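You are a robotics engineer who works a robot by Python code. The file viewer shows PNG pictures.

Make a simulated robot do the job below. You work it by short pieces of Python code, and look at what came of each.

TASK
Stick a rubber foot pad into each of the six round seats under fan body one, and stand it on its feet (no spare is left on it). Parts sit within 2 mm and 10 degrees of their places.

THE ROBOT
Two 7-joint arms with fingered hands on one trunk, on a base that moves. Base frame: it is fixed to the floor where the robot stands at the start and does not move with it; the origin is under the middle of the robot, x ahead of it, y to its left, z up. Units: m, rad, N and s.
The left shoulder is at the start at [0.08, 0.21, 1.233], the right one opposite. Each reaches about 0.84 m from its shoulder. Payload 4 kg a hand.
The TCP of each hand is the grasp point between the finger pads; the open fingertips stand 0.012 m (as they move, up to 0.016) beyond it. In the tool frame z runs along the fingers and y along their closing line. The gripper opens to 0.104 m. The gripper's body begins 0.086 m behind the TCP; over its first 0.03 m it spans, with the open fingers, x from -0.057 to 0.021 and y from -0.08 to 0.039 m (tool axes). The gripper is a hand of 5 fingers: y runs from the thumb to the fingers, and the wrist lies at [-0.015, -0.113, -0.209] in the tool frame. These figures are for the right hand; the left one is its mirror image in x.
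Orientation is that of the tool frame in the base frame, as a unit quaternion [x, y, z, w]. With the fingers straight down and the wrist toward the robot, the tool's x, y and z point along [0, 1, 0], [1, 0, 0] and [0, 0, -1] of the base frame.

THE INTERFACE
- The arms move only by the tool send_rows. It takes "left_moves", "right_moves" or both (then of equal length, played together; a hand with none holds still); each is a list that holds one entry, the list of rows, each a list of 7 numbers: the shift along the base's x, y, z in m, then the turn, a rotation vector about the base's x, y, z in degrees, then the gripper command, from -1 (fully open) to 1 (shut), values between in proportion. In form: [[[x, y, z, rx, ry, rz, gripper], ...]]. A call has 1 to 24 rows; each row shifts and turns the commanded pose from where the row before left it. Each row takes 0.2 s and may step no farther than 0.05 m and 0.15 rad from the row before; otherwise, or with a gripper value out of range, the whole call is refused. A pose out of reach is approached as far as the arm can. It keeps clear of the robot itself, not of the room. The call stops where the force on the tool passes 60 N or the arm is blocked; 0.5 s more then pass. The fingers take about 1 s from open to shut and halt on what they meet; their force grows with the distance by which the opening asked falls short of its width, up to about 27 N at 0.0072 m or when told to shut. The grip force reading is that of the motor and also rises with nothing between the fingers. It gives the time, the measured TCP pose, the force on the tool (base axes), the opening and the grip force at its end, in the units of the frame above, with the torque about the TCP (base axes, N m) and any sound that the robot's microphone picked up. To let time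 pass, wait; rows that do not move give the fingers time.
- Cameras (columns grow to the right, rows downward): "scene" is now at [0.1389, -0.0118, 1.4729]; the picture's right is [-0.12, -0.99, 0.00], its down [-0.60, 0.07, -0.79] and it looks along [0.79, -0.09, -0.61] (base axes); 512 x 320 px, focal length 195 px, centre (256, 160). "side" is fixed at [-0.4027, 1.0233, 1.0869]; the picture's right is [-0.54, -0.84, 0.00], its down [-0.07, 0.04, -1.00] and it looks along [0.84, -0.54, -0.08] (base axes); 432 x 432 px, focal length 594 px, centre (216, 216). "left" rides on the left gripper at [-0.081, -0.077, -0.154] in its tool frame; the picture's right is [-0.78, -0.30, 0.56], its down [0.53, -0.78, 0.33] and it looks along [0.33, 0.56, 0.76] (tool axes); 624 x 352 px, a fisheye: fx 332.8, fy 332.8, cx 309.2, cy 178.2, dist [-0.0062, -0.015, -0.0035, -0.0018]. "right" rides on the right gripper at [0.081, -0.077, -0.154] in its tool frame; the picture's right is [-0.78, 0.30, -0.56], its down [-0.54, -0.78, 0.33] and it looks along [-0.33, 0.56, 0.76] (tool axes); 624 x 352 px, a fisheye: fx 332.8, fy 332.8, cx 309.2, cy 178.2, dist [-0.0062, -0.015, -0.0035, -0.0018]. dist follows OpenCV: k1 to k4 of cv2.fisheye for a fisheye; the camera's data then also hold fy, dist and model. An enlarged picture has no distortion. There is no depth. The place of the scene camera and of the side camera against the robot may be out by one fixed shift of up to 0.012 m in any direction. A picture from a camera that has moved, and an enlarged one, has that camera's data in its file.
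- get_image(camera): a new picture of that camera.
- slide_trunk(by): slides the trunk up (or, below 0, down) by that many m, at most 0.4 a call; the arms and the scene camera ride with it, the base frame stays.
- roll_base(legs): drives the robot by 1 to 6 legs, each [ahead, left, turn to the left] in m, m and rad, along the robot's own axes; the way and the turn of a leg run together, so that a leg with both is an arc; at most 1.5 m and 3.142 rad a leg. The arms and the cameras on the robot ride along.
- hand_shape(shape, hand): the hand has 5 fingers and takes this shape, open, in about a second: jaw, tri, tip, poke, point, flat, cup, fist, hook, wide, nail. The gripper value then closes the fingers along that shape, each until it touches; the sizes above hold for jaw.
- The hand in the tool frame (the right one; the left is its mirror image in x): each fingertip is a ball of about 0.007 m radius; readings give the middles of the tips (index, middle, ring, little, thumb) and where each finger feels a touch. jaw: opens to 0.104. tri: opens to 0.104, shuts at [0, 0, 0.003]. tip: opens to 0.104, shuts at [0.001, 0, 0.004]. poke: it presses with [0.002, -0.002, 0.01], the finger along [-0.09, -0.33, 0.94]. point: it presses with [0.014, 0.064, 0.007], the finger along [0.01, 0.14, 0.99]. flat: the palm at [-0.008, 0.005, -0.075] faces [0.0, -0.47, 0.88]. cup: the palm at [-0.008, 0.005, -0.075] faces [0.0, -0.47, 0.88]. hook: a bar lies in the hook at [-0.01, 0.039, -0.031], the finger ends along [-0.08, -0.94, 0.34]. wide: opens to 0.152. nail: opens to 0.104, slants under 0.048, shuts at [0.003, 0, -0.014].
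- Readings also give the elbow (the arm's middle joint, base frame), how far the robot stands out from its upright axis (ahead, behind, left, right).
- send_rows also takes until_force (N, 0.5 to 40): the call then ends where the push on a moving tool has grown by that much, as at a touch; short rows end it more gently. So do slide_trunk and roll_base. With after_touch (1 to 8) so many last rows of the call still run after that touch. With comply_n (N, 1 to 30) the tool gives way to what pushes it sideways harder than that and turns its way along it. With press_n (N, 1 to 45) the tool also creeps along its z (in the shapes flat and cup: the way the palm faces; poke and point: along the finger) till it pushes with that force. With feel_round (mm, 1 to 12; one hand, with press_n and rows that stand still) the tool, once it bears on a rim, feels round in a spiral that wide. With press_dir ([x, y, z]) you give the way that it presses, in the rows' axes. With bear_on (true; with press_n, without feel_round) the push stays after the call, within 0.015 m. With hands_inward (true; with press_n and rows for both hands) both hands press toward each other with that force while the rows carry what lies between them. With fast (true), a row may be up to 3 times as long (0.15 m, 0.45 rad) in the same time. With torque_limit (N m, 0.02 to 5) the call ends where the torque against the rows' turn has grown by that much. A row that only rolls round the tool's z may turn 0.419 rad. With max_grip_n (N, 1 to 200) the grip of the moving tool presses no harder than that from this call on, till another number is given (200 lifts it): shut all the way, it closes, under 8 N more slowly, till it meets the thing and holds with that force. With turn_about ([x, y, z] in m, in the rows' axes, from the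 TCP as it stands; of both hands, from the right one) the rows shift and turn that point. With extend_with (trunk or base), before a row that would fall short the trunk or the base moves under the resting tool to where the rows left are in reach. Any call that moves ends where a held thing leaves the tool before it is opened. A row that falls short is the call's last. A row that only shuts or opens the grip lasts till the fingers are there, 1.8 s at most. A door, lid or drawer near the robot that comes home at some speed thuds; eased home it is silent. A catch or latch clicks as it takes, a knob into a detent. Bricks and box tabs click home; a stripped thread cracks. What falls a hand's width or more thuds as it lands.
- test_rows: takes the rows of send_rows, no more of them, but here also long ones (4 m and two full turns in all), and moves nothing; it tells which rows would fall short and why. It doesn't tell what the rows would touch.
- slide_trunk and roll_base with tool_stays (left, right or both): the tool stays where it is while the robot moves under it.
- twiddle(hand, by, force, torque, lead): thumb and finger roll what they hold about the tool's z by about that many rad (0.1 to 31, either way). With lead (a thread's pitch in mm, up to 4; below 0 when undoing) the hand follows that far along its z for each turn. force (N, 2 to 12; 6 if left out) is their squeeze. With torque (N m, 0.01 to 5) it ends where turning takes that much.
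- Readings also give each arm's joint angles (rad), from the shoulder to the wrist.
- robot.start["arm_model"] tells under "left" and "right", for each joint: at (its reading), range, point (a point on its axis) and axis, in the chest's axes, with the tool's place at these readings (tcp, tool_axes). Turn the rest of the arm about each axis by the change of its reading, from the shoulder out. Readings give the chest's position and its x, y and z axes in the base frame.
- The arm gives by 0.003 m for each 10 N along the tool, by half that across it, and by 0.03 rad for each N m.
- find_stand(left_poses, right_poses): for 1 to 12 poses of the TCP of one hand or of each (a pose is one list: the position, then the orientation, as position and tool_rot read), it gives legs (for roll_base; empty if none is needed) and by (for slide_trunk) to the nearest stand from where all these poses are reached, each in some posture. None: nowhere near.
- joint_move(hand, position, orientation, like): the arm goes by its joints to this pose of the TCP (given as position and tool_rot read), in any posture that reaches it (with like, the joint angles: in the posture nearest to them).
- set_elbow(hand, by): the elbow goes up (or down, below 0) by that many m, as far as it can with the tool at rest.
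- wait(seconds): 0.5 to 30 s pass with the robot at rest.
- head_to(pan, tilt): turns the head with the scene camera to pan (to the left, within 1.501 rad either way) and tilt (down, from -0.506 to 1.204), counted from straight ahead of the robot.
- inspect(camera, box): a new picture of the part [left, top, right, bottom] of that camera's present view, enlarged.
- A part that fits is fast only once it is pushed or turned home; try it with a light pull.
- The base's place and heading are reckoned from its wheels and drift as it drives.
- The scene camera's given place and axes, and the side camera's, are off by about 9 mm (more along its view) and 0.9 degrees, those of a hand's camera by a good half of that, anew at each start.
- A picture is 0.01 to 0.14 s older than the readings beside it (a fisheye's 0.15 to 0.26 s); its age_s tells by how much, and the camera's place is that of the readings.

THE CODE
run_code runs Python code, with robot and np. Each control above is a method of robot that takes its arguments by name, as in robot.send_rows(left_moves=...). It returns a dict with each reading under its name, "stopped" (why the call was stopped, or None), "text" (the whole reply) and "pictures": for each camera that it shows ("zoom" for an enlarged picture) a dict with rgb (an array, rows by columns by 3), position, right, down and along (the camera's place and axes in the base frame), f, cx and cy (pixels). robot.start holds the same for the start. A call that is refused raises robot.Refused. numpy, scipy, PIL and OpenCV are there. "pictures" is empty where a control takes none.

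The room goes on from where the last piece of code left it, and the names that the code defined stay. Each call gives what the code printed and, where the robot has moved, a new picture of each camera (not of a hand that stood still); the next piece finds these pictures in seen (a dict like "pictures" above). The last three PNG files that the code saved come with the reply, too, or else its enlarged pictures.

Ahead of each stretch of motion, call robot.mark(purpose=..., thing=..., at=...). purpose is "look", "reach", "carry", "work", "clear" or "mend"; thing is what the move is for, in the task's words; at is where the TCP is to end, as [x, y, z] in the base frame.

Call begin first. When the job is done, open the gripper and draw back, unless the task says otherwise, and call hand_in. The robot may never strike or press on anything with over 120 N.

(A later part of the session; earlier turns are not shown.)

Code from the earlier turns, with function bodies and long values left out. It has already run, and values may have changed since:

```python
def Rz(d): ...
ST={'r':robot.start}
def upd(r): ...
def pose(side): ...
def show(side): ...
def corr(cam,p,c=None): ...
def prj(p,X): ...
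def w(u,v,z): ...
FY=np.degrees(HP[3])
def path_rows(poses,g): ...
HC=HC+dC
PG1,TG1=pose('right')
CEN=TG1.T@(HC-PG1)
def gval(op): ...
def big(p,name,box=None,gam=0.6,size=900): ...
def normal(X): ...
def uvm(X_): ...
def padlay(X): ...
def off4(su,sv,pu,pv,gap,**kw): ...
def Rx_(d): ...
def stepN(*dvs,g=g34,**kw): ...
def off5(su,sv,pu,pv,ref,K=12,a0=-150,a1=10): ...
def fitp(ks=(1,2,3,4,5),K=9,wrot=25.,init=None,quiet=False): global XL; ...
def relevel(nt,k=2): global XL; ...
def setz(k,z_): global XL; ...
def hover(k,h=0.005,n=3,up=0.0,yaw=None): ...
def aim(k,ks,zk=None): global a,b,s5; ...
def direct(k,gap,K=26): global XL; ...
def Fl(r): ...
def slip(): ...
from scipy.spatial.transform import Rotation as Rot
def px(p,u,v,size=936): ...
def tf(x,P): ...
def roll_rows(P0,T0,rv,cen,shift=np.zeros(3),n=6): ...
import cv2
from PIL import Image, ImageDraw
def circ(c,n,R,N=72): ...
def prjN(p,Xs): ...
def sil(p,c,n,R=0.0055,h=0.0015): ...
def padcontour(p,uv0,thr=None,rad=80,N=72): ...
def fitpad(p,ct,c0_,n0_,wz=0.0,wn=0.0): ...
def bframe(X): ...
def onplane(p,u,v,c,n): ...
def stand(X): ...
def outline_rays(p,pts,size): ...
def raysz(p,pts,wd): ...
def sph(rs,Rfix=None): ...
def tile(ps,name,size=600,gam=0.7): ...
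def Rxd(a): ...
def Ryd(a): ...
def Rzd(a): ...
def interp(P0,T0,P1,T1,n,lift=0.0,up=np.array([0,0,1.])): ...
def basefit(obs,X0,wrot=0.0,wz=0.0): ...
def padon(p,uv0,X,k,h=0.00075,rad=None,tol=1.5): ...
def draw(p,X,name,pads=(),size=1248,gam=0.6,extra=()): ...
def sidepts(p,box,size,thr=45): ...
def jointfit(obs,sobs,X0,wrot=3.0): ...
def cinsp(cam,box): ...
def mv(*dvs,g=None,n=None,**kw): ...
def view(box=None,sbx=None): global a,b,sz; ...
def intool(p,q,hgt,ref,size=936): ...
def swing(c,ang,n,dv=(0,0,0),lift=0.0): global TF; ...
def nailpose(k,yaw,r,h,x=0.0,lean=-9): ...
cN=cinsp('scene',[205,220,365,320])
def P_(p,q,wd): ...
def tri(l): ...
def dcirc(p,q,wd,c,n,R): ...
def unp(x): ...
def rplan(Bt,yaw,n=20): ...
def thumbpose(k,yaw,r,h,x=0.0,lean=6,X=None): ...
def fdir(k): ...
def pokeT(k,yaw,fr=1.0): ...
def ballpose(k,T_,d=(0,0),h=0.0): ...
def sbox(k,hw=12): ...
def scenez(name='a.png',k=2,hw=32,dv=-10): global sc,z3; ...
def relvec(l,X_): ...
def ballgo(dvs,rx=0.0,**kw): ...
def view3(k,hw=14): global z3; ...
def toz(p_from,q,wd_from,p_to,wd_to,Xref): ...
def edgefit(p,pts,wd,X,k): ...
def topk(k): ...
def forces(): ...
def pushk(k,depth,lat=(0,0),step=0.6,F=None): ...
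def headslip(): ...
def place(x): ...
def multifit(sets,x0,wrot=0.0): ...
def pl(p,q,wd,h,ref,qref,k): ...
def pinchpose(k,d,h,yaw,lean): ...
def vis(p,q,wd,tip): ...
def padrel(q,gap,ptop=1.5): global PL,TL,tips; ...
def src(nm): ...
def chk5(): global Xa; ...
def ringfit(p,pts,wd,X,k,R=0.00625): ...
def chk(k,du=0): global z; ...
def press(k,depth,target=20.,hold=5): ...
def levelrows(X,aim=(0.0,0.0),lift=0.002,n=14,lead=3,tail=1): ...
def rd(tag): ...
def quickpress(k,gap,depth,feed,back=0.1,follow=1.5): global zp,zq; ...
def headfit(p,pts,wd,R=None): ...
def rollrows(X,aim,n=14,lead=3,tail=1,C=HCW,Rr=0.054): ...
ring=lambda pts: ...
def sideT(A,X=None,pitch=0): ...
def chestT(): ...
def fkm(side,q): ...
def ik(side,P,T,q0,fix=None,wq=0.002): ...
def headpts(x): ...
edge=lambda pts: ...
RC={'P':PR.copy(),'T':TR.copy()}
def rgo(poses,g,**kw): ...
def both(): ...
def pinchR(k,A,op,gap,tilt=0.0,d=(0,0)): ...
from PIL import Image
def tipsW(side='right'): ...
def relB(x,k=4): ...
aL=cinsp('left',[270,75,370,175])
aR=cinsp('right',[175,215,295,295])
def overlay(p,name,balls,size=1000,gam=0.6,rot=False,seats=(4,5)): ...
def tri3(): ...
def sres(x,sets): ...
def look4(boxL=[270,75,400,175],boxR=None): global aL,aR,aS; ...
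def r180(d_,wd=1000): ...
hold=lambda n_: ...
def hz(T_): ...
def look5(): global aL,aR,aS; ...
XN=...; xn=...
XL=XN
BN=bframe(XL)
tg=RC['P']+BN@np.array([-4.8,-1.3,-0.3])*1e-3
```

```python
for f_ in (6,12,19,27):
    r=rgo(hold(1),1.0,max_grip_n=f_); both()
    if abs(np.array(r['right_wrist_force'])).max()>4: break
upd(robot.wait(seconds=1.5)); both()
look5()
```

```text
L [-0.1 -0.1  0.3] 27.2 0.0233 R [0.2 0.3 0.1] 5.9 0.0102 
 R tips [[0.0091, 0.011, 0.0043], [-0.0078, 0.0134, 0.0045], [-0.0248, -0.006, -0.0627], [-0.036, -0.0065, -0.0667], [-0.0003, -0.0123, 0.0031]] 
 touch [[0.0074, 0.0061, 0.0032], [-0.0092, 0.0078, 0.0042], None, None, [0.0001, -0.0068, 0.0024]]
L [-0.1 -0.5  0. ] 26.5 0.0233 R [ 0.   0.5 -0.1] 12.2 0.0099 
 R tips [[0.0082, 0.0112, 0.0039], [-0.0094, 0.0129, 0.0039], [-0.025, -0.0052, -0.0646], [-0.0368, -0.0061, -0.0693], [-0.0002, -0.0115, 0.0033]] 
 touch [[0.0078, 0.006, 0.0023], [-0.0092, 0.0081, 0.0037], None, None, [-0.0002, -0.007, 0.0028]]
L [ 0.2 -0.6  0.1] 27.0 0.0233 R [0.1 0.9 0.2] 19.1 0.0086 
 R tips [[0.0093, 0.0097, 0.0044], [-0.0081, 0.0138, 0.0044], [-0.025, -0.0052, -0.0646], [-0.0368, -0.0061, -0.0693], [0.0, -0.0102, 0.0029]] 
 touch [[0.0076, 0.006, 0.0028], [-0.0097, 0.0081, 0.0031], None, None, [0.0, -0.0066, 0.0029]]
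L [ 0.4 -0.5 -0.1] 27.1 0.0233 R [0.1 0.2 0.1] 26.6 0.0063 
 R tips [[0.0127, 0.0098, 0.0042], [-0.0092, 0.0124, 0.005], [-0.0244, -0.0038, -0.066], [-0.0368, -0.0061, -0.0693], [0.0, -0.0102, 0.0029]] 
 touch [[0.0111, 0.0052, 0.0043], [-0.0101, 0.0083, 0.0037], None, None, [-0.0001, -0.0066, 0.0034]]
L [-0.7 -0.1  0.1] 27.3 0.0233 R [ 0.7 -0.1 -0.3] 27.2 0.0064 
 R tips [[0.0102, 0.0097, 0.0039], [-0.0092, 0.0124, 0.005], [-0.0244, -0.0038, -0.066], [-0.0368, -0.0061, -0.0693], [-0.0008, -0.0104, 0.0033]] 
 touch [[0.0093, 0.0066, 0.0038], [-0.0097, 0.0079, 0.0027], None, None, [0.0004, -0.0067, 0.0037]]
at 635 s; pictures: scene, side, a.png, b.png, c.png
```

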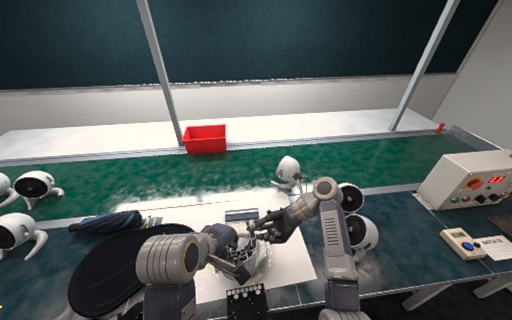

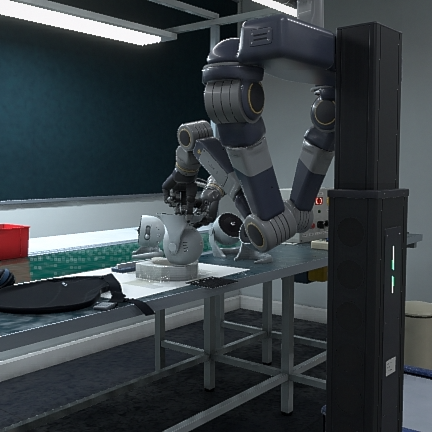

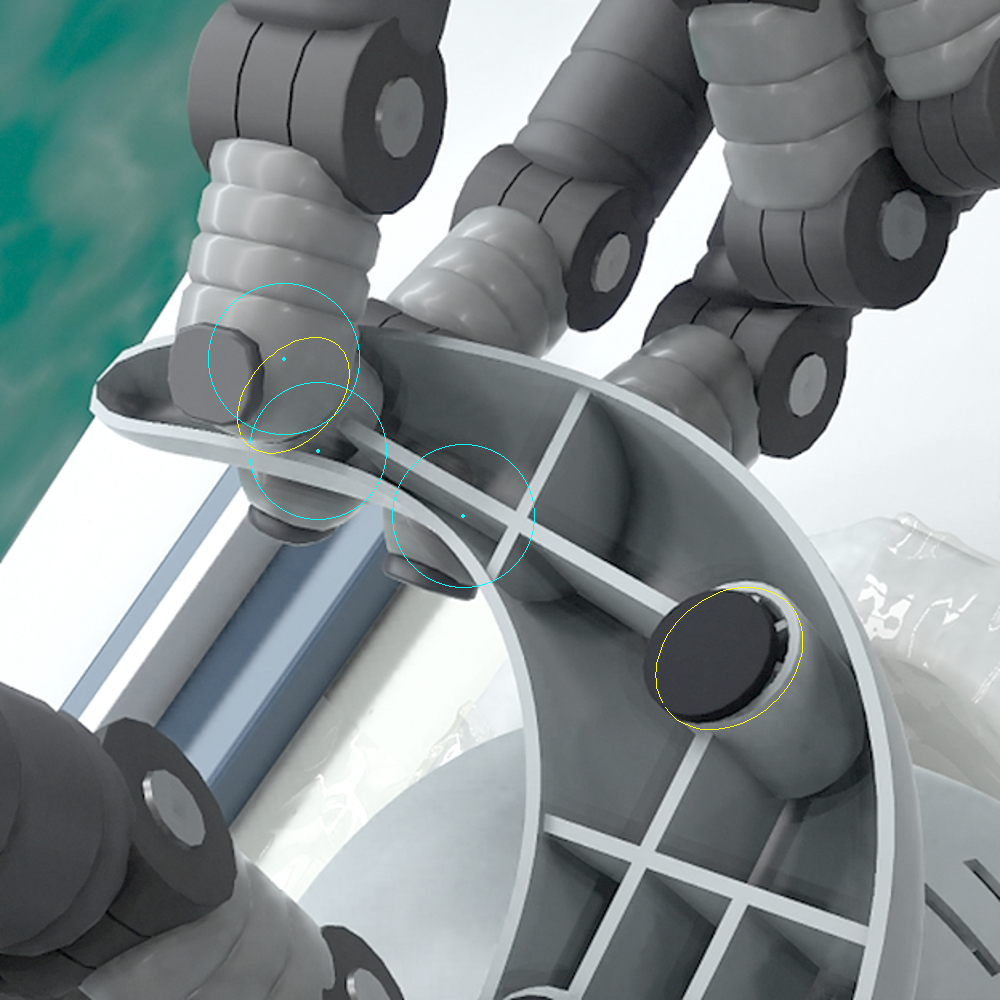

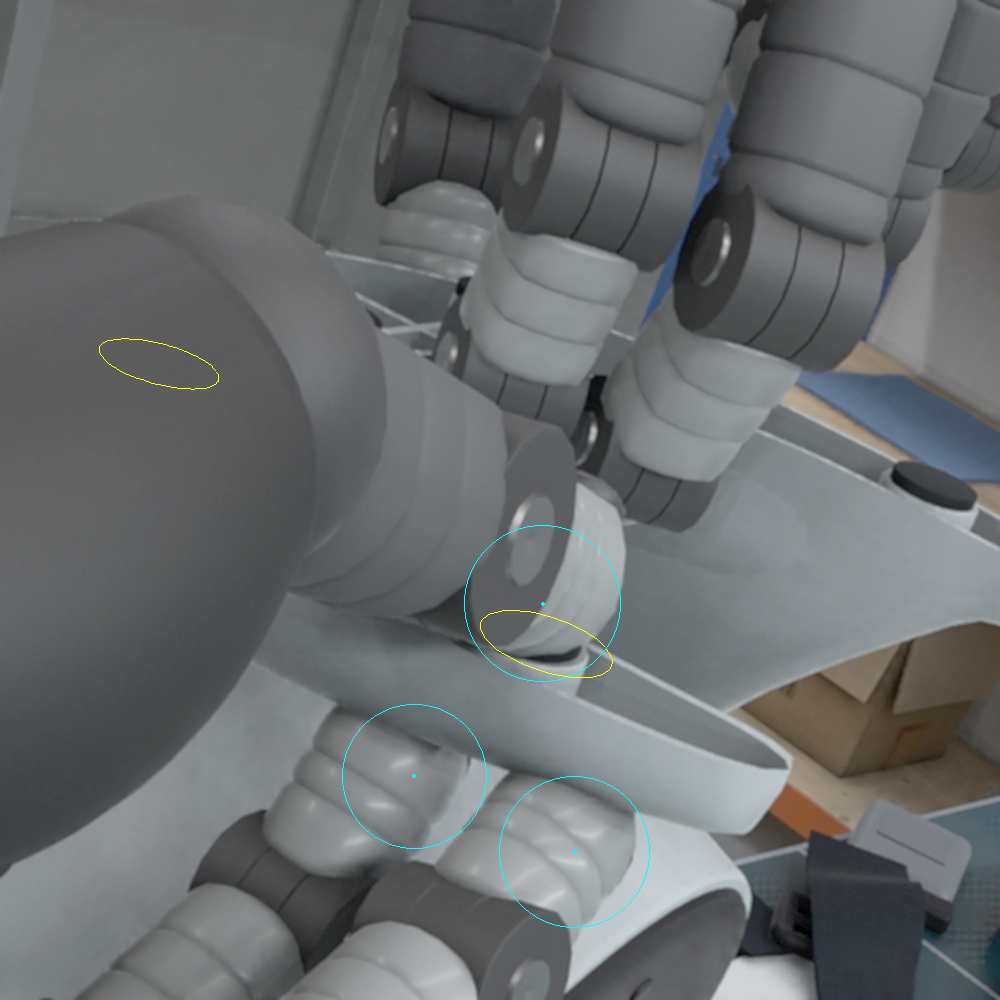

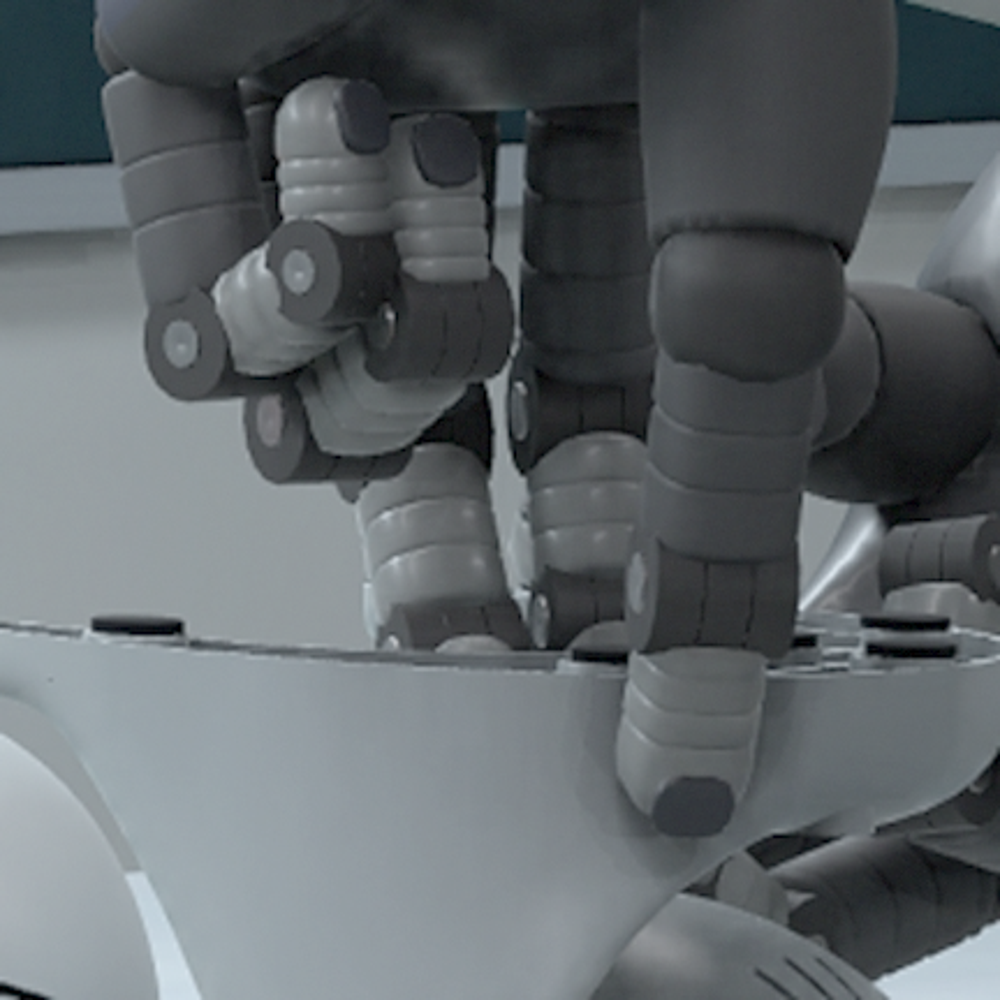

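```python
print('PG1',PG1,uvm(PG1),'\nTG1',TG1,'\nHC',HC,uvm(HC),'FY',FY,'CEN',CEN)
SF=stand(XL); TGs=Rz(FY).T@TG1; print('tool in stand frame\n',TGs)
TGn=SF@TGs; print(TGn)
HCW=XL[3]+BN@np.array([43.5,-1,-87])*1e-3; print('HCW',HCW,uvm(HCW))
show('right'); show('left'); print(ST['r'].get('chest_position'), [k_ for k_ in ST['r'].keys()])
```

```text
PG1 [1.1564 0.1141 0.8617] [1135.1 -248.8  861.7] 
TG1 [[ 0.2023  0.4894  0.8483]
 [ 0.655  -0.7115  0.2543]
 [ 0.728   0.5042 -0.4645]] 
HC [1.1578 0.1072 0.8573] [1134.3 -255.8  857.3] FY 24.57844408684889 CEN [-0.0074  0.0034  0.0015]
tool in stand frame
 [[ 0.4564  0.1491  0.8772]
 [ 0.5115 -0.8506 -0.1215]
 [ 0.728   0.5042 -0.4645]]
[[ 0.6614 -0.2992  0.6877]
 [-0.1649  0.8365  0.5225]
 [-0.7317 -0.459   0.504 ]]
HCW [1.0053 0.2407 0.8772] [1030.4  -81.8  877.2]
right {'position': [1.0609, 0.2065, 0.956], 'tool_rot': [-0.674, -0.182, 0.162, 0.697], 'wrist_force': [0.1, 0.3, -0.3], 'mean force': [0.66, 0.25, -0.24], 'ft_torque': [-0.01, -0.05, -0.03], 'opening': 0.0064, 'grip_force': 27.2, 'shape': 'tri', 'fingertips': [[0.0102, 0.0097, 0.0039], [-0.0092, 0.0124, 0.005], [-0.0244, -0.0038, -0.066], [-0.0368, -0.0061, -0.0693], [-0.0008, -0.0104, 0.0033]], 'touch': [[0.0093, 0.0066, 0.0038], [-0.0097, 0.0079, 0.0027], None, None, [0.0004, -0.0067, 0.0037]], 'joint angles': [-0.059, 0.485, 0.215, 1.415, 0.918, -2.007, 1.616], 'elbow': [0.8667, -0.026, 0.9501]}
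left {'position': [0.9706, 0.2515, 0.9536], 'tool_rot': [0.75, 0.662, -0.008, -0.001], 'wrist_force': [0.0, -0.1, 1.1], 'mean force': [-0.58, -0.44, 0.11], 'ft_torque': [0.03, 0.05, -0.08], 'opening': 0.0233, 'grip_force': 27.3, 'shape': 'tri', 'fingertips': [[-0.0089, 0.021, 0.0042], [0.0076, 0.0192, 0.0041], [0.0249, -0.0052, -0.0653], [0.0371, -0.0048, -0.0698], [-0.0002, -0.0187, 0.0034]], 'touch': [[-0.0089, 0.0174, 0.0028], [0.0084, 0.0144, 0.0014], None, None, [-0.0004, -0.0148, 0.0028]], 'joint angles': [-1.454, 0.457, 1.122, 2.164, -0.29, -1.703, -0.326], 'elbow': [0.6605, 0.1981, 0.9549]}
None ['stopped', 'text', 'clock', 'left_position', 'left_tool_rot', 'left_wrist_force', 'left_mean force', 'left_ft_torque', 'left_opening', 'left_grip_force', 'left_shape', 'left_fingertips', 'left_touch', 'left_joint angles', 'left_elbow', 'right_position', 'right_tool_rot', 'right_wrist_force', 'right_mean force', 'right_ft_torque', 'right_opening', 'right_grip_force', 'right_shape', 'right_fingertips', 'right_touch', 'right_joint angles', 'right_elbow', 'trunk travel left (down, up)', 'robot x, y, heading', 'stands out', 'chest position', 'chest axes', 'head pan, tilt', 'pictures']
at 635 s; pictures: none, as the robot has not moved
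```

```python
def gripS(p_,i_,a_=0):
    i_=np.radians(i_); T0=np.c_[[0,np.sin(i_),np.cos(i_)],[0,-np.cos(i_),np.sin(i_)],[1,0,0]]
    return Rz(a_)@Rot.from_euler('y',p_,degrees=True).as_matrix()@T0
TGs=gripS(18,36,0); TGn=SF@TGs; CENn=np.array([-0.005,0,-0.002])
PGn=HCW-TGn@CENn
fw=np.r_[BN[:2,0],0]; fw/=np.linalg.norm(fw)
PRE=PGn-0.08*fw+[0,0,0.006]
print('TGn',TGn,'PGn',uvm(PGn),'PRE',uvm(PRE))
KEY={'cam':(0.081,-0.077,-0.154),'wrist':(-0.015,-0.113,-0.209),'idx':(0.006,0.074,-0.005),'idxkn':(0.012,0.085,-0.03),'thumb':(0,-0.074,-0.005),'thkn':(0,-0.085,-0.03),'little':(-0.045,0.072,-0.025)}
for nm,q in KEY.items(): print(nm,uvm(PGn+TGn@np.array(q)),uvm(PRE+TGn@np.array(q)))
# path from pad 5
P0_,T0_=RC['P'].copy(),RC['T'].copy(); n_=22
def cyl(P_): d_=(P_-HCW); return np.hypot(*d_[:2]),np.degrees(np.arctan2(d_[1],d_[0]))%360,P_[2]
c0,c1=np.array(cyl(P0_)),np.array(cyl(PRE)); print(c0,c1)
rv=Rot.from_matrix(TGn@T0_.T).as_rotvec(); print('turn',np.degrees(np.linalg.norm(rv)))
sm=lambda x: (lambda y:y*y*(3-2*y))(np.clip(x,0,1))
ps=[(P0_-0.0005*hz(T0_),T0_)]
for i in range(1,n_+1):
    s=i/n_
    fa=0.6*sm((s-0.1)/0.9)+0.4*np.clip((s-0.14)/0.84,0,1); fz=sm((s-0.3)/0.7)
    rr=c0[0]+(0.102-c0[0])*sm(s/0.3)+(c1[0]-0.102)*sm((s-0.55)/0.45)
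    an=np.radians(c0[1]+(c1[1]-c0[1])*fa)
    ps.append((np.array([HCW[0]+rr*np.cos(an),HCW[1]+rr*np.sin(an),c0[2]+(c1[2]-c0[2])*fz]),Rot.from_rotvec(rv*fa).as_matrix()@T0_))
rows=path_rows([(P0_,T0_)]+ps,gval(0.03))
print(np.round([np.linalg.norm(x[3:6]) for x in rows],1))
for p_,t_ in ps[::2]: print(uvm(p_),relB(p_,5),'knuckle',uvm(p_+t_@np.array([0.008,0.055,-0.03])),'cam',uvm(p_+t_@np.array(KEY['cam'])))
print(robot.test_rows(right_moves=[rows])['text'][:400])
```

```text
TGn [[ 0.5231 -0.2494  0.815 ]
 [-0.3328  0.8205  0.4647]
 [-0.7846 -0.5143  0.3462]] PGn [1034.2  -83.8  874. ] PRE [ 956.1 -101.2  880. ]
cam [ 923.5 -217.8  796.7] [ 845.4 -235.2  802.7]
wrist [ 834.5 -213.2  871.5] [ 756.4 -230.6  877.5]
idx [1033.2  -24.1  829.5] [955.1 -41.5 835.5]
idxkn [1012.8  -22.3  810.5] [934.7 -39.7 816.5]
thumb [1028.4 -148.2  910.3] [ 950.3 -165.6  916.3]
thkn [1005.3 -162.4  907.3] [ 927.2 -179.7  913.3]
little [994.7  -5.3 863.6] [916.6 -22.7 869.6]
[  0.064  328.637    0.9563] [  0.0768 212.6282   0.88  ]
turn 94.36679719957874
[0.  0.  0.  0.3 2.9 3.8 4.4 5.  5.4 5.8 6.  6.2 6.3 6.3 6.2 6.1 5.8 5.5 5.1 4.5 3.9 3.2 1.6]
[1072.2 -130.8  956.3] [-0.7 -4.3 -6.2] knuckle [1087.3 -157.3  901. ] cam [1175.9 -270.7 1033. ]
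[1077.5 -136.6  956.3] [  3.3 -11.2  -6. ] knuckle [1092.7 -163.1  901. ] cam [1181.2 -276.5 1033. ]
[1083.6 -153.1  956.3] [  5.6 -28.6  -5.3] knuckle [1096.3 -178.5  899.9] cam [1183.3 -299.2 1026.2]
[1075.7 -172.2  956.3] [ -6.2 -45.5  -4.1] knuckle [1082.3 -194.2  897.4] cam [1163.3 -332.8 1008.6]
[1054.9 -180.8  954.5] [-28.5 -49.4  -4.8] knuckle [1054.2 -197.4  893.6] cam [1123.7 -355.6  984.5]
[1029.3 -183.8  946.8] [-54.3 -47.  -11.6] knuckle [1021.2 -192.9  884.8] cam [1072.8 -368.9  951.9]
[1002.2 -179.8  934.7] [-80.3 -37.8 -23.1] knuckle [ 987.4 -180.   873.3] cam [1015.3 -368.6  915.2]
[ 978.4 -166.7  920.4] [-101.3  -20.4  -37.4] knuckle [ 958.6 -157.   861.2] cam [ 958.7 -351.4  879.3]
[ 963.2 -146.5  905.7] [-112.4    1.9  -52.7] knuckle [ 940.2 -127.2  850.1] cam [ 911.9 -320.4  848. ]
[ 956.8 -125.9  892.7] [-114.6   22.8  -66.5] knuckle [932.7 -98.2 841.3] cam [ 878.2 -284.9  824. ]
[ 956.  -109.6  883.5] [-112.2   38.4  -76.5] knuckle [932.  -75.5 836.1] cam [ 856.5 -253.4  808.6]
[ 956.1 -101.2  880. ] [-110.4   46.5  -80.5] knuckle [932.6 -63.5 835. ] cam [ 845.4 -235.2  802.7]
every row is in reach
right fingertips at the last pose, as now bent (base frame): [[0.947, 0.206, 0.869], [0.936, 0.214, 0.883], [0.875, 0.174, 0.88], [0.866, 0.174, 0.889], [0.945, 0.192, 0.888]]
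at 635 s; pictures: scene, side
```

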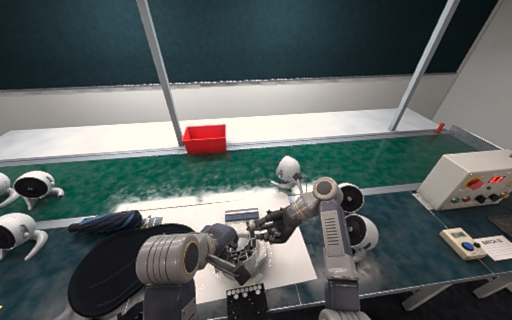

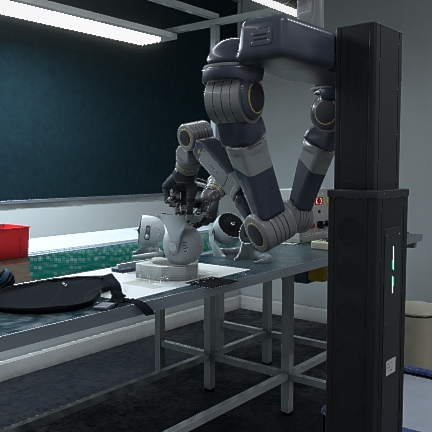

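```python
cR=cinsp('right',[210,0,450,160]); big(cR,'a.png',size=1000)
sc=corr('scene',robot.get_image(camera='scene')['pictures']['scene'])
z3=cinsp('scene',[200,165,360,285]); 
Pr,Tr=pose('right'); Pl,Tl=pose('left')
pts=[(Pr+Tr@np.array([0.086,-0.080,-0.161]),'red'),(Pr+Tr@np.array(KEY['wrist']),'cyan'),(Pl+Tl@np.array([-0.081,-0.077,-0.154]),'red'),(Pl+Tl@np.array([0.015,-0.113,-0.209]),'cyan')]
overlay(z3,'b.png',pts,size=1200,seats=())
zS=cinsp('side',[150,100,280,230]); overlay(zS,'c.png',pts,size=1000,seats=())
```

```text
at 635 s; pictures: a.png, b.png, c.png
```

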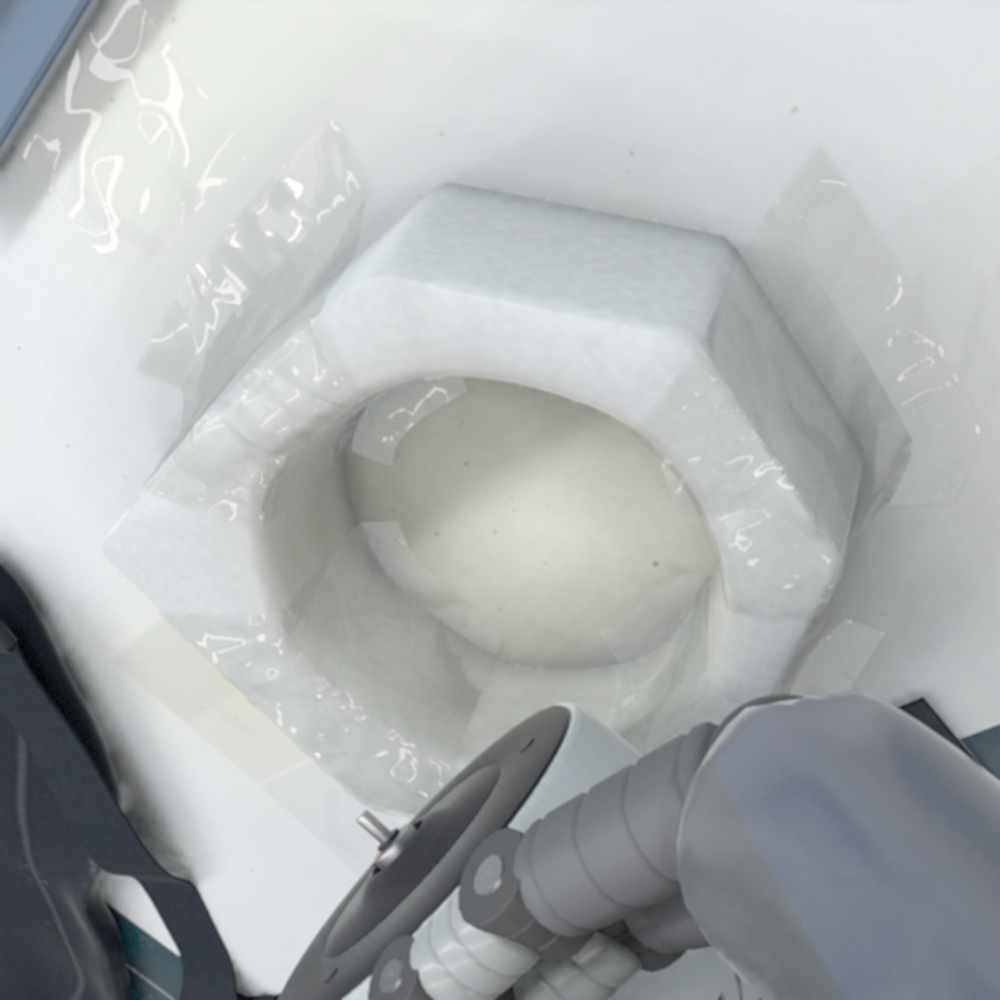

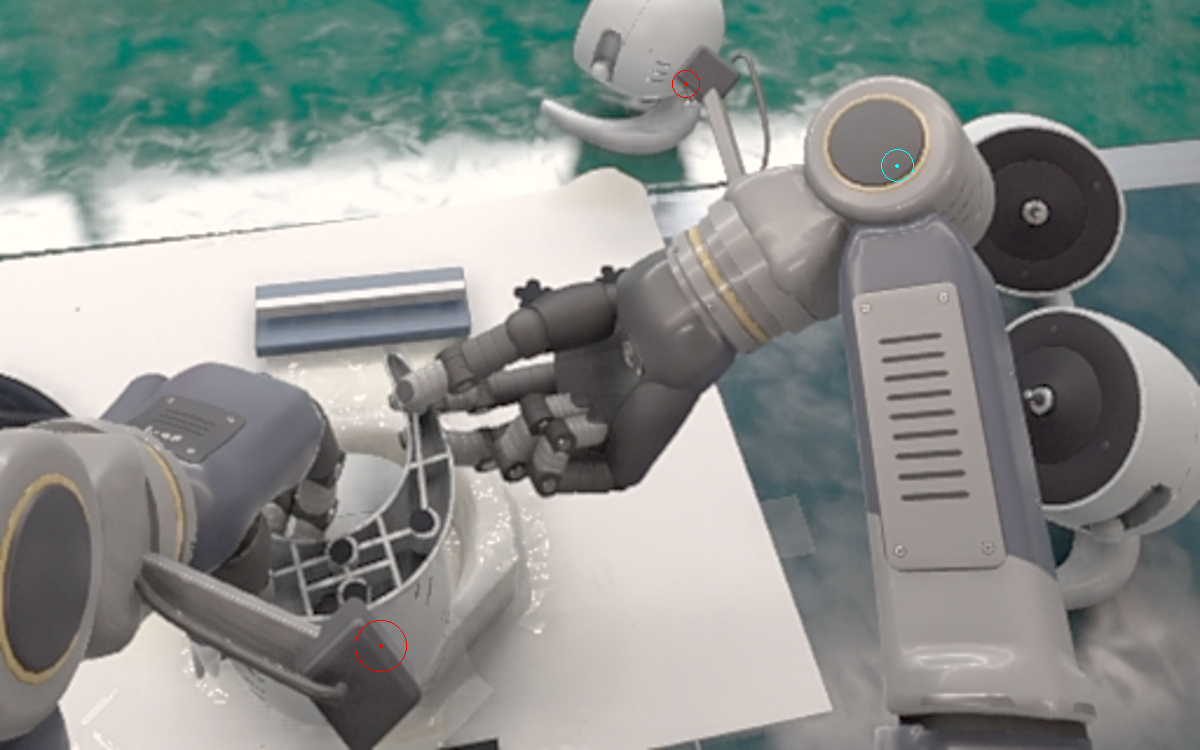

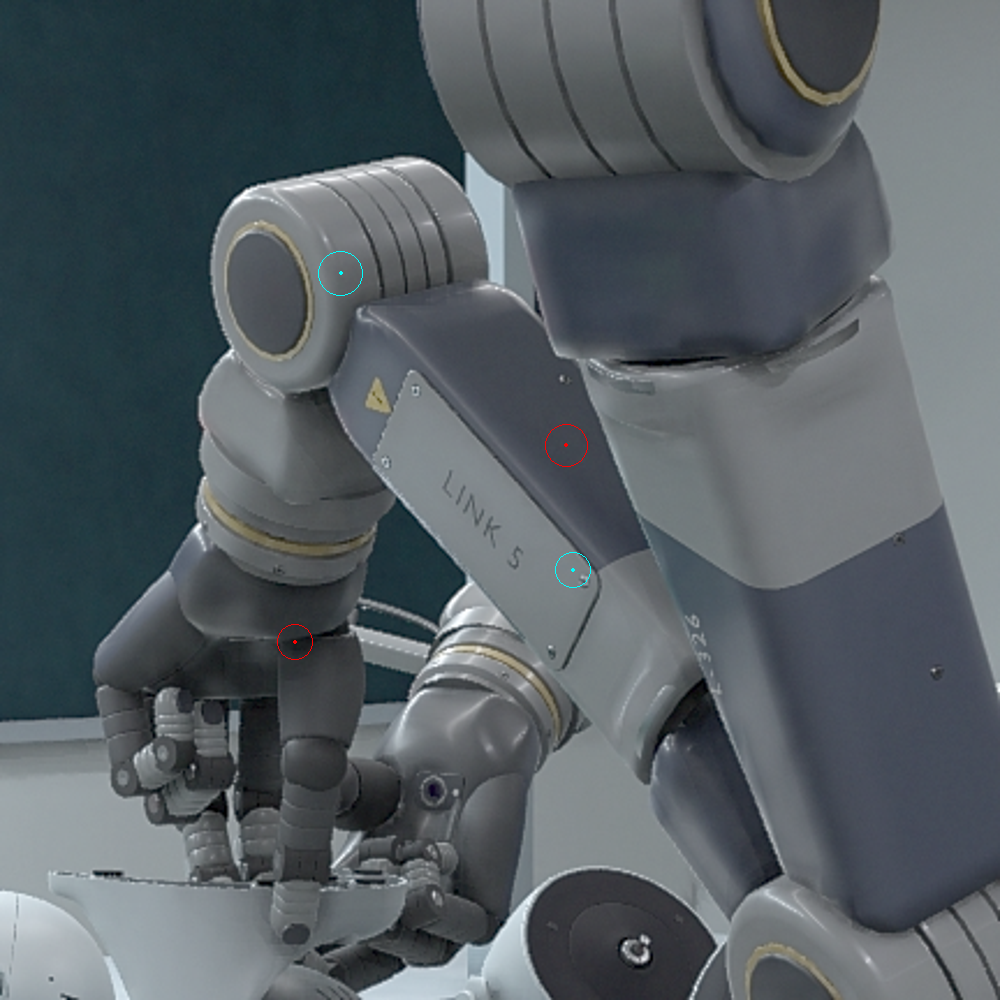

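```python
cs=[uvm(onplane(cR,*P_(cR,q,1000),np.array([0,0,0.821]),np.array([0,0,1.])))[:2] for q in [(105,545),(378,278),(692,333),(835,560)]]
cs=np.array(cs); cc_=(cs[0]+cs[3])/2; print(cs,cc_,np.linalg.norm(cs-cc_,axis=1),np.degrees(np.arctan2(*(cs-cc_).T[::-1])))
HEX=np.vstack([cs,2*cc_-cs[1],2*cc_-cs[2]]).astype(np.float32); print(HEX)
def dcr(X_):
    q=uvm(X_); dh=-cv2.pointPolygonTest(HEX,(float(q[0]),float(q[1])),True); dz=q[2]-821
    return round(np.hypot(max(dh,0),max(dz,0)) if (dh>0 or dz>0) else max(dh,dz),1)
UPC=w(1.135,-0.272,0.868)
for p_,i_,a_ in [(18,36,0),(15,42,0),(15,42,5),(15,38,8),(14,38,10),(16,40,8),(16,44,5)]:
    Ts=gripS(p_,i_,a_); Td=SF@Ts; cen=np.array([-0.003,0,-0.002]); Pd=HCW-Td@cen; Tu=Rz(FY)@Ts; Pu=UPC-Tu@cen
    f=lambda P_1,T_1,q:P_1+T_1@np.array(q)
    print((p_,i_,a_),'DOWN cam',uvm(f(Pd,Td,(0.088,-0.082,-0.165))),'idx gap closed/open',dcr(f(Pd,Td,(0.006,0.063,0)))-7,dcr(f(Pd,Td,(0.006,0.073,-0.004)))-7,'idx',relB(f(Pd,Td,(0.006,0.063,0)),3),'mid',relB(f(Pd,Td,(-0.011,0.063,0)),3),'thumb',relB(f(Pd,Td,(0,-0.073,-0.004)),3),
      '\n     UP wrist',uvm(f(Pu,Tu,KEY['wrist'])),'thumb kn',uvm(f(Pu,Tu,(0,-0.085,-0.03))),dcr(f(Pu,Tu,(0,-0.085,-0.03)))-9,'thenar',uvm(f(Pu,Tu,(-0.005,-0.07,-0.09))),dcr(f(Pu,Tu,(-0.005,-0.07,-0.09)))-18)
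```

```text
[[1154.9  -28.7]
 [1158.4 -141.1]
 [1115.7 -184.5]
 [1060.3 -182.8]] [1107.6  -105.75] [90.4101 61.8891 79.1655 90.4101] [  58.4548  -34.8327  -84.1274 -121.5452]
[[1154.9  -28.7]
 [1158.4 -141.1]
 [1115.7 -184.5]
 [1060.3 -182.8]
 [1056.8  -70.4]
 [1099.5  -27. ]]
(18, 36, 0) DOWN cam [ 915.3 -226.6  791.5] idx gap closed/open 37.9 43.6 idx [  59.1   44.7 -128.5] mid [  54.8   54.7 -115.4] thumb [ 29.1 -61.8 -49.1] 
     UP wrist [ 906.4 -213.4  859.6] thumb kn [1085.9 -206.7  831.4] 16.3 thenar [1032.4 -228.   854.5] 44.8
(15, 42, 0) DOWN cam [ 908.3 -231.1  811.2] idx gap closed/open 32.7 38.7 idx [  58.1   39.8 -133.7] mid [  54.8   51.2 -121.5] thumb [ 29.5 -57.3 -42.5] 
     UP wrist [ 905.9 -222.   839.9] thumb kn [1086.6 -212.   822.5] 19.4 thenar [1032.3 -232.8  844.1] 43.8
(15, 42, 5) DOWN cam [ 895.5 -219.7  811.4] idx gap closed/open 29.9 35.4 idx [  61.6   38.4 -133.7] mid [  59.3   50.  -121.5] thumb [ 24.7 -55.8 -42.5] 
     UP wrist [ 902.4 -242.1  839.9] thumb kn [1081.6 -216.4  822.5] 24.0 thenar [1029.3 -241.9  844.1] 52.599999999999994
(15, 38, 8) DOWN cam [ 890.6 -210.6  803.6] idx gap closed/open 31.9 37.2 idx [  63.3   40.8 -130.8] mid [  61.3   51.6 -117.9] thumb [ 22.4 -58.  -46.4] 
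     UP wrist [ 901.1 -248.4  845.2] thumb kn [1079.  -215.5  827. ] 23.700000000000003 thenar [1028.  -244.1  847.6] 56.2
(14, 38, 10) DOWN cam [ 884.9 -205.8  806.3] idx gap closed/open 31.0 36.4 idx [  64.    40.2 -131. ] mid [  62.6   51.  -118. ] thumb [ 21.1 -57.3 -46.2] 
     UP wrist [ 900.9 -256.5  841.4] thumb kn [1077.7 -217.2  826.3] 25.299999999999997 thenar [1027.4 -247.8  845.9] 59.0
(16, 40, 8) DOWN cam [ 890.6 -211.3  804.9] idx gap closed/open 29.6 34.7 idx [  64.3   39.  -132. ] mid [  62.2   50.3 -119.5] thumb [ 21.4 -56.3 -44.7] 
     UP wrist [ 900.7 -251.5  846.4] thumb kn [1078.1 -217.5  825.4] 25.4 thenar [1027.5 -245.9  847.5] 57.900000000000006
(16, 44, 5) DOWN cam [ 895.3 -220.2  812.8] idx gap closed/open 27.6 32.9 idx [  62.6   36.5 -134.7] mid [  60.3   48.6 -123. ] thumb [ 23.5 -54.1 -40.9] 
     UP wrist [ 901.9 -245.3  841.3] thumb kn [1080.6 -218.6  821. ] 26.200000000000003 thenar [1028.8 -243.8  844.1] 54.400000000000006
at 635 s; pictures: none, as the robot has not moved
```

```python
tgt=w(1.015,-0.035,0.821); cand=[]
def scan(nm,o,depth=0):
    if isinstance(o,dict):
        if 'rgb' in o and 'position' in o:
            try:
                q=prj(o,tgt); h_,w_=o['rgb'].shape[:2]; dd=(tgt-np.array(o['position']))@np.array(o['along'])
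                if dd>0 and 0.1*w_<q[0]<0.9*w_ and 0.1*h_<q[1]<0.9*h_ and 'dist' not in o: cand.append((nm,o,o['f']/dd/1e3,np.array(o['position'])[2]))
            except Exception as e: pass
        elif depth<2:
            for k_,v_ in o.items(): scan(nm+'.'+str(k_),v_,depth+1)
for nm,o in list(globals().items()): scan(nm,o)
cand=[c_ for c_ in cand if c_[3]>0.85]
cand.sort(key=lambda c_:-c_[2]); print([(c_[0],round(c_[2],1)) for c_ in cand])
sheet=Image.new('RGB',(1500,1200)); 
for j,(nm,o,sc_,_) in enumerate(cand[:20]):
    q=prj(o,tgt); hw=70*sc_; im_=Image.fromarray(o['rgb'].astype('uint8')).crop((int(q[0]-hw),int(q[1]-hw),int(q[0]+hw),int(q[1]+hw))).resize((300,300)); dr=ImageDraw.Draw(im_); dr.text((3,3),nm,fill='red'); dr.ellipse([148,148,152,152],fill='red'); sheet.paste(im_,(300*(j%5),300*(j//5)))
sheet.save('a.png')
```

```text
[('kR', np.float64(3.5)), ('a', np.float64(2.5)), ('b', np.float64(2.1)), ('cR', np.float64(2.0)), ('zl', np.float64(1.7)), ('sN', np.float64(1.5)), ('cN', np.float64(1.0)), ('E1', np.float64(0.8)), ('za', np.float64(0.6)), ('sp', np.float64(0.4)), ('seen.side', np.float64(0.4)), ('seen.scene', np.float64(0.3)), ('sc', np.float64(0.3)), ('p0', np.float64(0.2))]
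at 635 s; pictures: a.png
```

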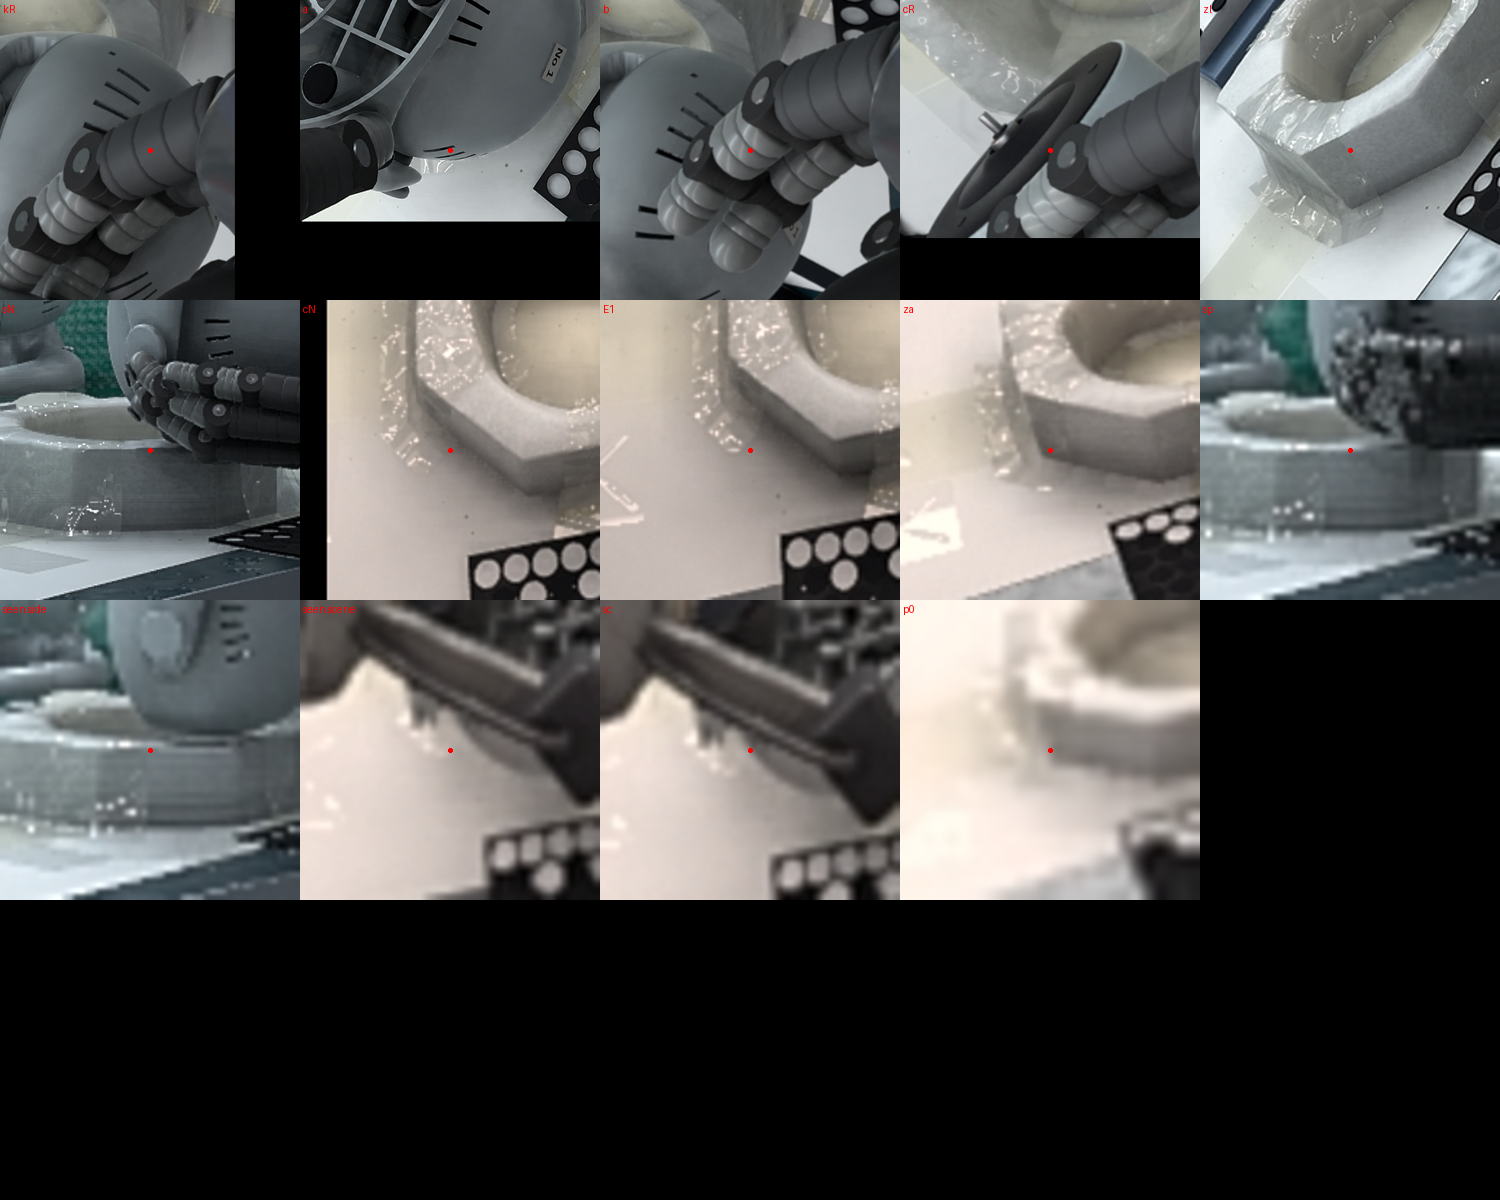

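```python
o=cN; q=prj(o,tgt); sc_=[c_[2] for c_ in cand if c_[0]=='cN'][0]; hw=70*sc_
bp=lambda x,y: uvm(onplane(o,int(q[0]-hw)+x*2*hw/300,int(q[1]-hw)+y*2*hw/300,np.array([0,0,0.821]),np.array([0,0,1.])))[:2]
print(bp(118,80),bp(225,160),bp(116,5),bp(298,145))
HEX=np.array([cs[0],cs[1],cs[2],cs[3],(1010,-135),bp(225,160),bp(118,80)],np.float32); print(HEX)
for p_,i_,a_ in [(18,36,0),(15,42,0),(15,42,5),(15,38,8),(14,38,5),(13,38,5),(13,36,8),(12,34,8)]:
    Ts=gripS(p_,i_,a_); Td=SF@Ts; cen=np.array([-0.003,0,-0.002]); Pd=HCW-Td@cen; Tu=Rz(FY)@Ts; Pu=UPC-Tu@cen
    f=lambda P_1,T_1,q:P_1+T_1@np.array(q)
    print((p_,i_,a_),'DOWN cam',uvm(f(Pd,Td,(0.088,-0.082,-0.165))),'idx gap closed/open/DIP',[round(x,1) for x in (dcr(f(Pd,Td,(0.006,0.063,0)))-7.5,dcr(f(Pd,Td,(0.006,0.073,-0.004)))-7.5,dcr(f(Pd,Td,(0.008,0.072,-0.018)))-9)],uvm(f(Pd,Td,(0.006,0.063,0))),
      '\n     UP wrist',uvm(f(Pu,Tu,KEY['wrist'])),'thumb kn',round(dcr(f(Pu,Tu,(0,-0.085,-0.03)))-9,1),'thenar',round(dcr(f(Pu,Tu,(-0.005,-0.07,-0.09)))-18,1))
```

```text
[1048.9  -20.4] [1006.4  -70.5] [1086.4  -18.6] [1008.5 -104.7]
[[1154.9  -28.7]
 [1158.4 -141.1]
 [1115.7 -184.5]
 [1060.3 -182.8]
 [1010.  -135. ]
 [1006.4  -70.5]
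 [1048.9  -20.4]]
(18, 36, 0) DOWN cam [ 915.3 -226.6  791.5] idx gap closed/open/DIP [np.float64(10.0), np.float64(7.0), np.float64(7.8)] [1036.8  -31.7  838.4] 
     UP wrist [ 906.4 -213.4  859.6] thumb kn 16.3 thenar 44.8
(15, 42, 0) DOWN cam [ 908.3 -231.1  811.2] idx gap closed/open/DIP [np.float64(4.5), np.float64(0.2), np.float64(3.4)] [1037.1  -36.4  833. ] 
     UP wrist [ 905.9 -222.   839.9] thumb kn 19.4 thenar 43.8
(15, 42, 5) DOWN cam [ 895.5 -219.7  811.4] idx gap closed/open/DIP [np.float64(4.6), np.float64(-2.0), np.float64(0.9)] [1040.8  -37.   833.1] 
     UP wrist [ 902.4 -242.1  839.9] thumb kn 24.0 thenar 52.6
(15, 38, 8) DOWN cam [ 890.6 -210.6  803.6] idx gap closed/open/DIP [np.float64(7.7), np.float64(1.7), np.float64(3.0)] [1041.9  -34.5  836.2] 
     UP wrist [ 901.1 -248.4  845.2] thumb kn 23.7 thenar 56.2
(14, 38, 5) DOWN cam [ 896.6 -218.1  806. ] idx gap closed/open/DIP [np.float64(7.4), np.float64(2.9), np.float64(5.3)] [1038.8  -34.1  835.9] 
     UP wrist [ 903.1 -236.2  841.4] thumb kn 20.5 thenar 50.2
(13, 38, 5) DOWN cam [ 895.5 -218.4  808.6] idx gap closed/open/DIP [np.float64(7.1), np.float64(3.1), np.float64(6.0)] [1038.   -34.2  835.6] 
     UP wrist [ 903.6 -236.1  837.6] thumb kn 20.1 thenar 49.3
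(13, 36, 8) DOWN cam [ 889.4 -209.9  804.8] idx gap closed/open/DIP [np.float64(8.7), np.float64(4.3), np.float64(6.4)] [1039.8  -33.1  837.2] 
     UP wrist [ 902.  -245.4  840.4] thumb kn 21.7 thenar 53.9
(12, 34, 8) DOWN cam [ 889.1 -208.9  803.5] idx gap closed/open/DIP [np.float64(10.2), np.float64(6.9), np.float64(9.1)] [1038.6  -31.7  838.7] 
     UP wrist [ 902.4 -242.6  839.5] thumb kn 20.3 thenar 52.5
at 635 s; pictures: none, as the robot has not moved
```

```python
z4=cinsp('scene',[300,170,400,270]); big(z4,'a.png',size=800)
def hc_(q): return onplane(z4,*P_(z4,q,800),np.array([0,0,0.868]),np.array([0,0,1.]))
TGs=gripS(14,37,6); TGn=SF@TGs; CENn=np.array([-0.003,0,-0.002]); PGn=HCW-TGn@CENn
fw=np.r_[TGn[:2,2],0]; fw/=np.linalg.norm(fw)
PRE=PGn-0.08*fw+[0,0,0.006]
P0_,T0_=RC['P'].copy(),RC['T'].copy(); n_=22
c0,c1=np.array(cyl(P0_)),np.array(cyl(PRE))
rv=Rot.from_matrix(TGn@T0_.T).as_rotvec(); print('turn',np.degrees(np.linalg.norm(rv)))
ps=[(P0_-0.0005*hz(T0_),T0_)]
for i in range(1,n_+1):
    s=i/n_
    fa=0.6*sm((s-0.1)/0.9)+0.4*np.clip((s-0.14)/0.84,0,1); fz=sm((s-0.4)/0.6)
    rr=c0[0]+(0.098-c0[0])*sm(s/0.3)+(c1[0]-0.098)*sm((s-0.5)/0.5)
    an=np.radians(c0[1]+(c1[1]-c0[1])*fa)
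    ps.append((np.array([HCW[0]+rr*np.cos(an),HCW[1]+rr*np.sin(an),c0[2]+(c1[2]-c0[2])*fz]),Rot.from_rotvec(rv*fa).as_matrix()@T0_))
rows=path_rows([(P0_,T0_)]+ps,gval(0.03))
print(np.round([np.linalg.norm(x[3:6]) for x in rows],1))
print(robot.test_rows(right_moves=[rows])['text'][:200])
```

```text
turn 99.93057963762955
[0.  0.  0.  0.3 3.1 4.  4.7 5.2 5.7 6.1 6.4 6.6 6.7 6.7 6.6 6.4 6.2 5.8 5.4 4.8 4.2 3.4 1.7]
every row is in reach
right fingertips at the last pose, as now bent (base frame): [[0.941, 0.213, 0.87], [0.932, 0.223, 0.884], [0.867, 0.189, 0.886], [0.859, 0.191, 0.895], [0.94, 0.2, 0.889]]
at 635 s; pictures: scene, side, a.png
```

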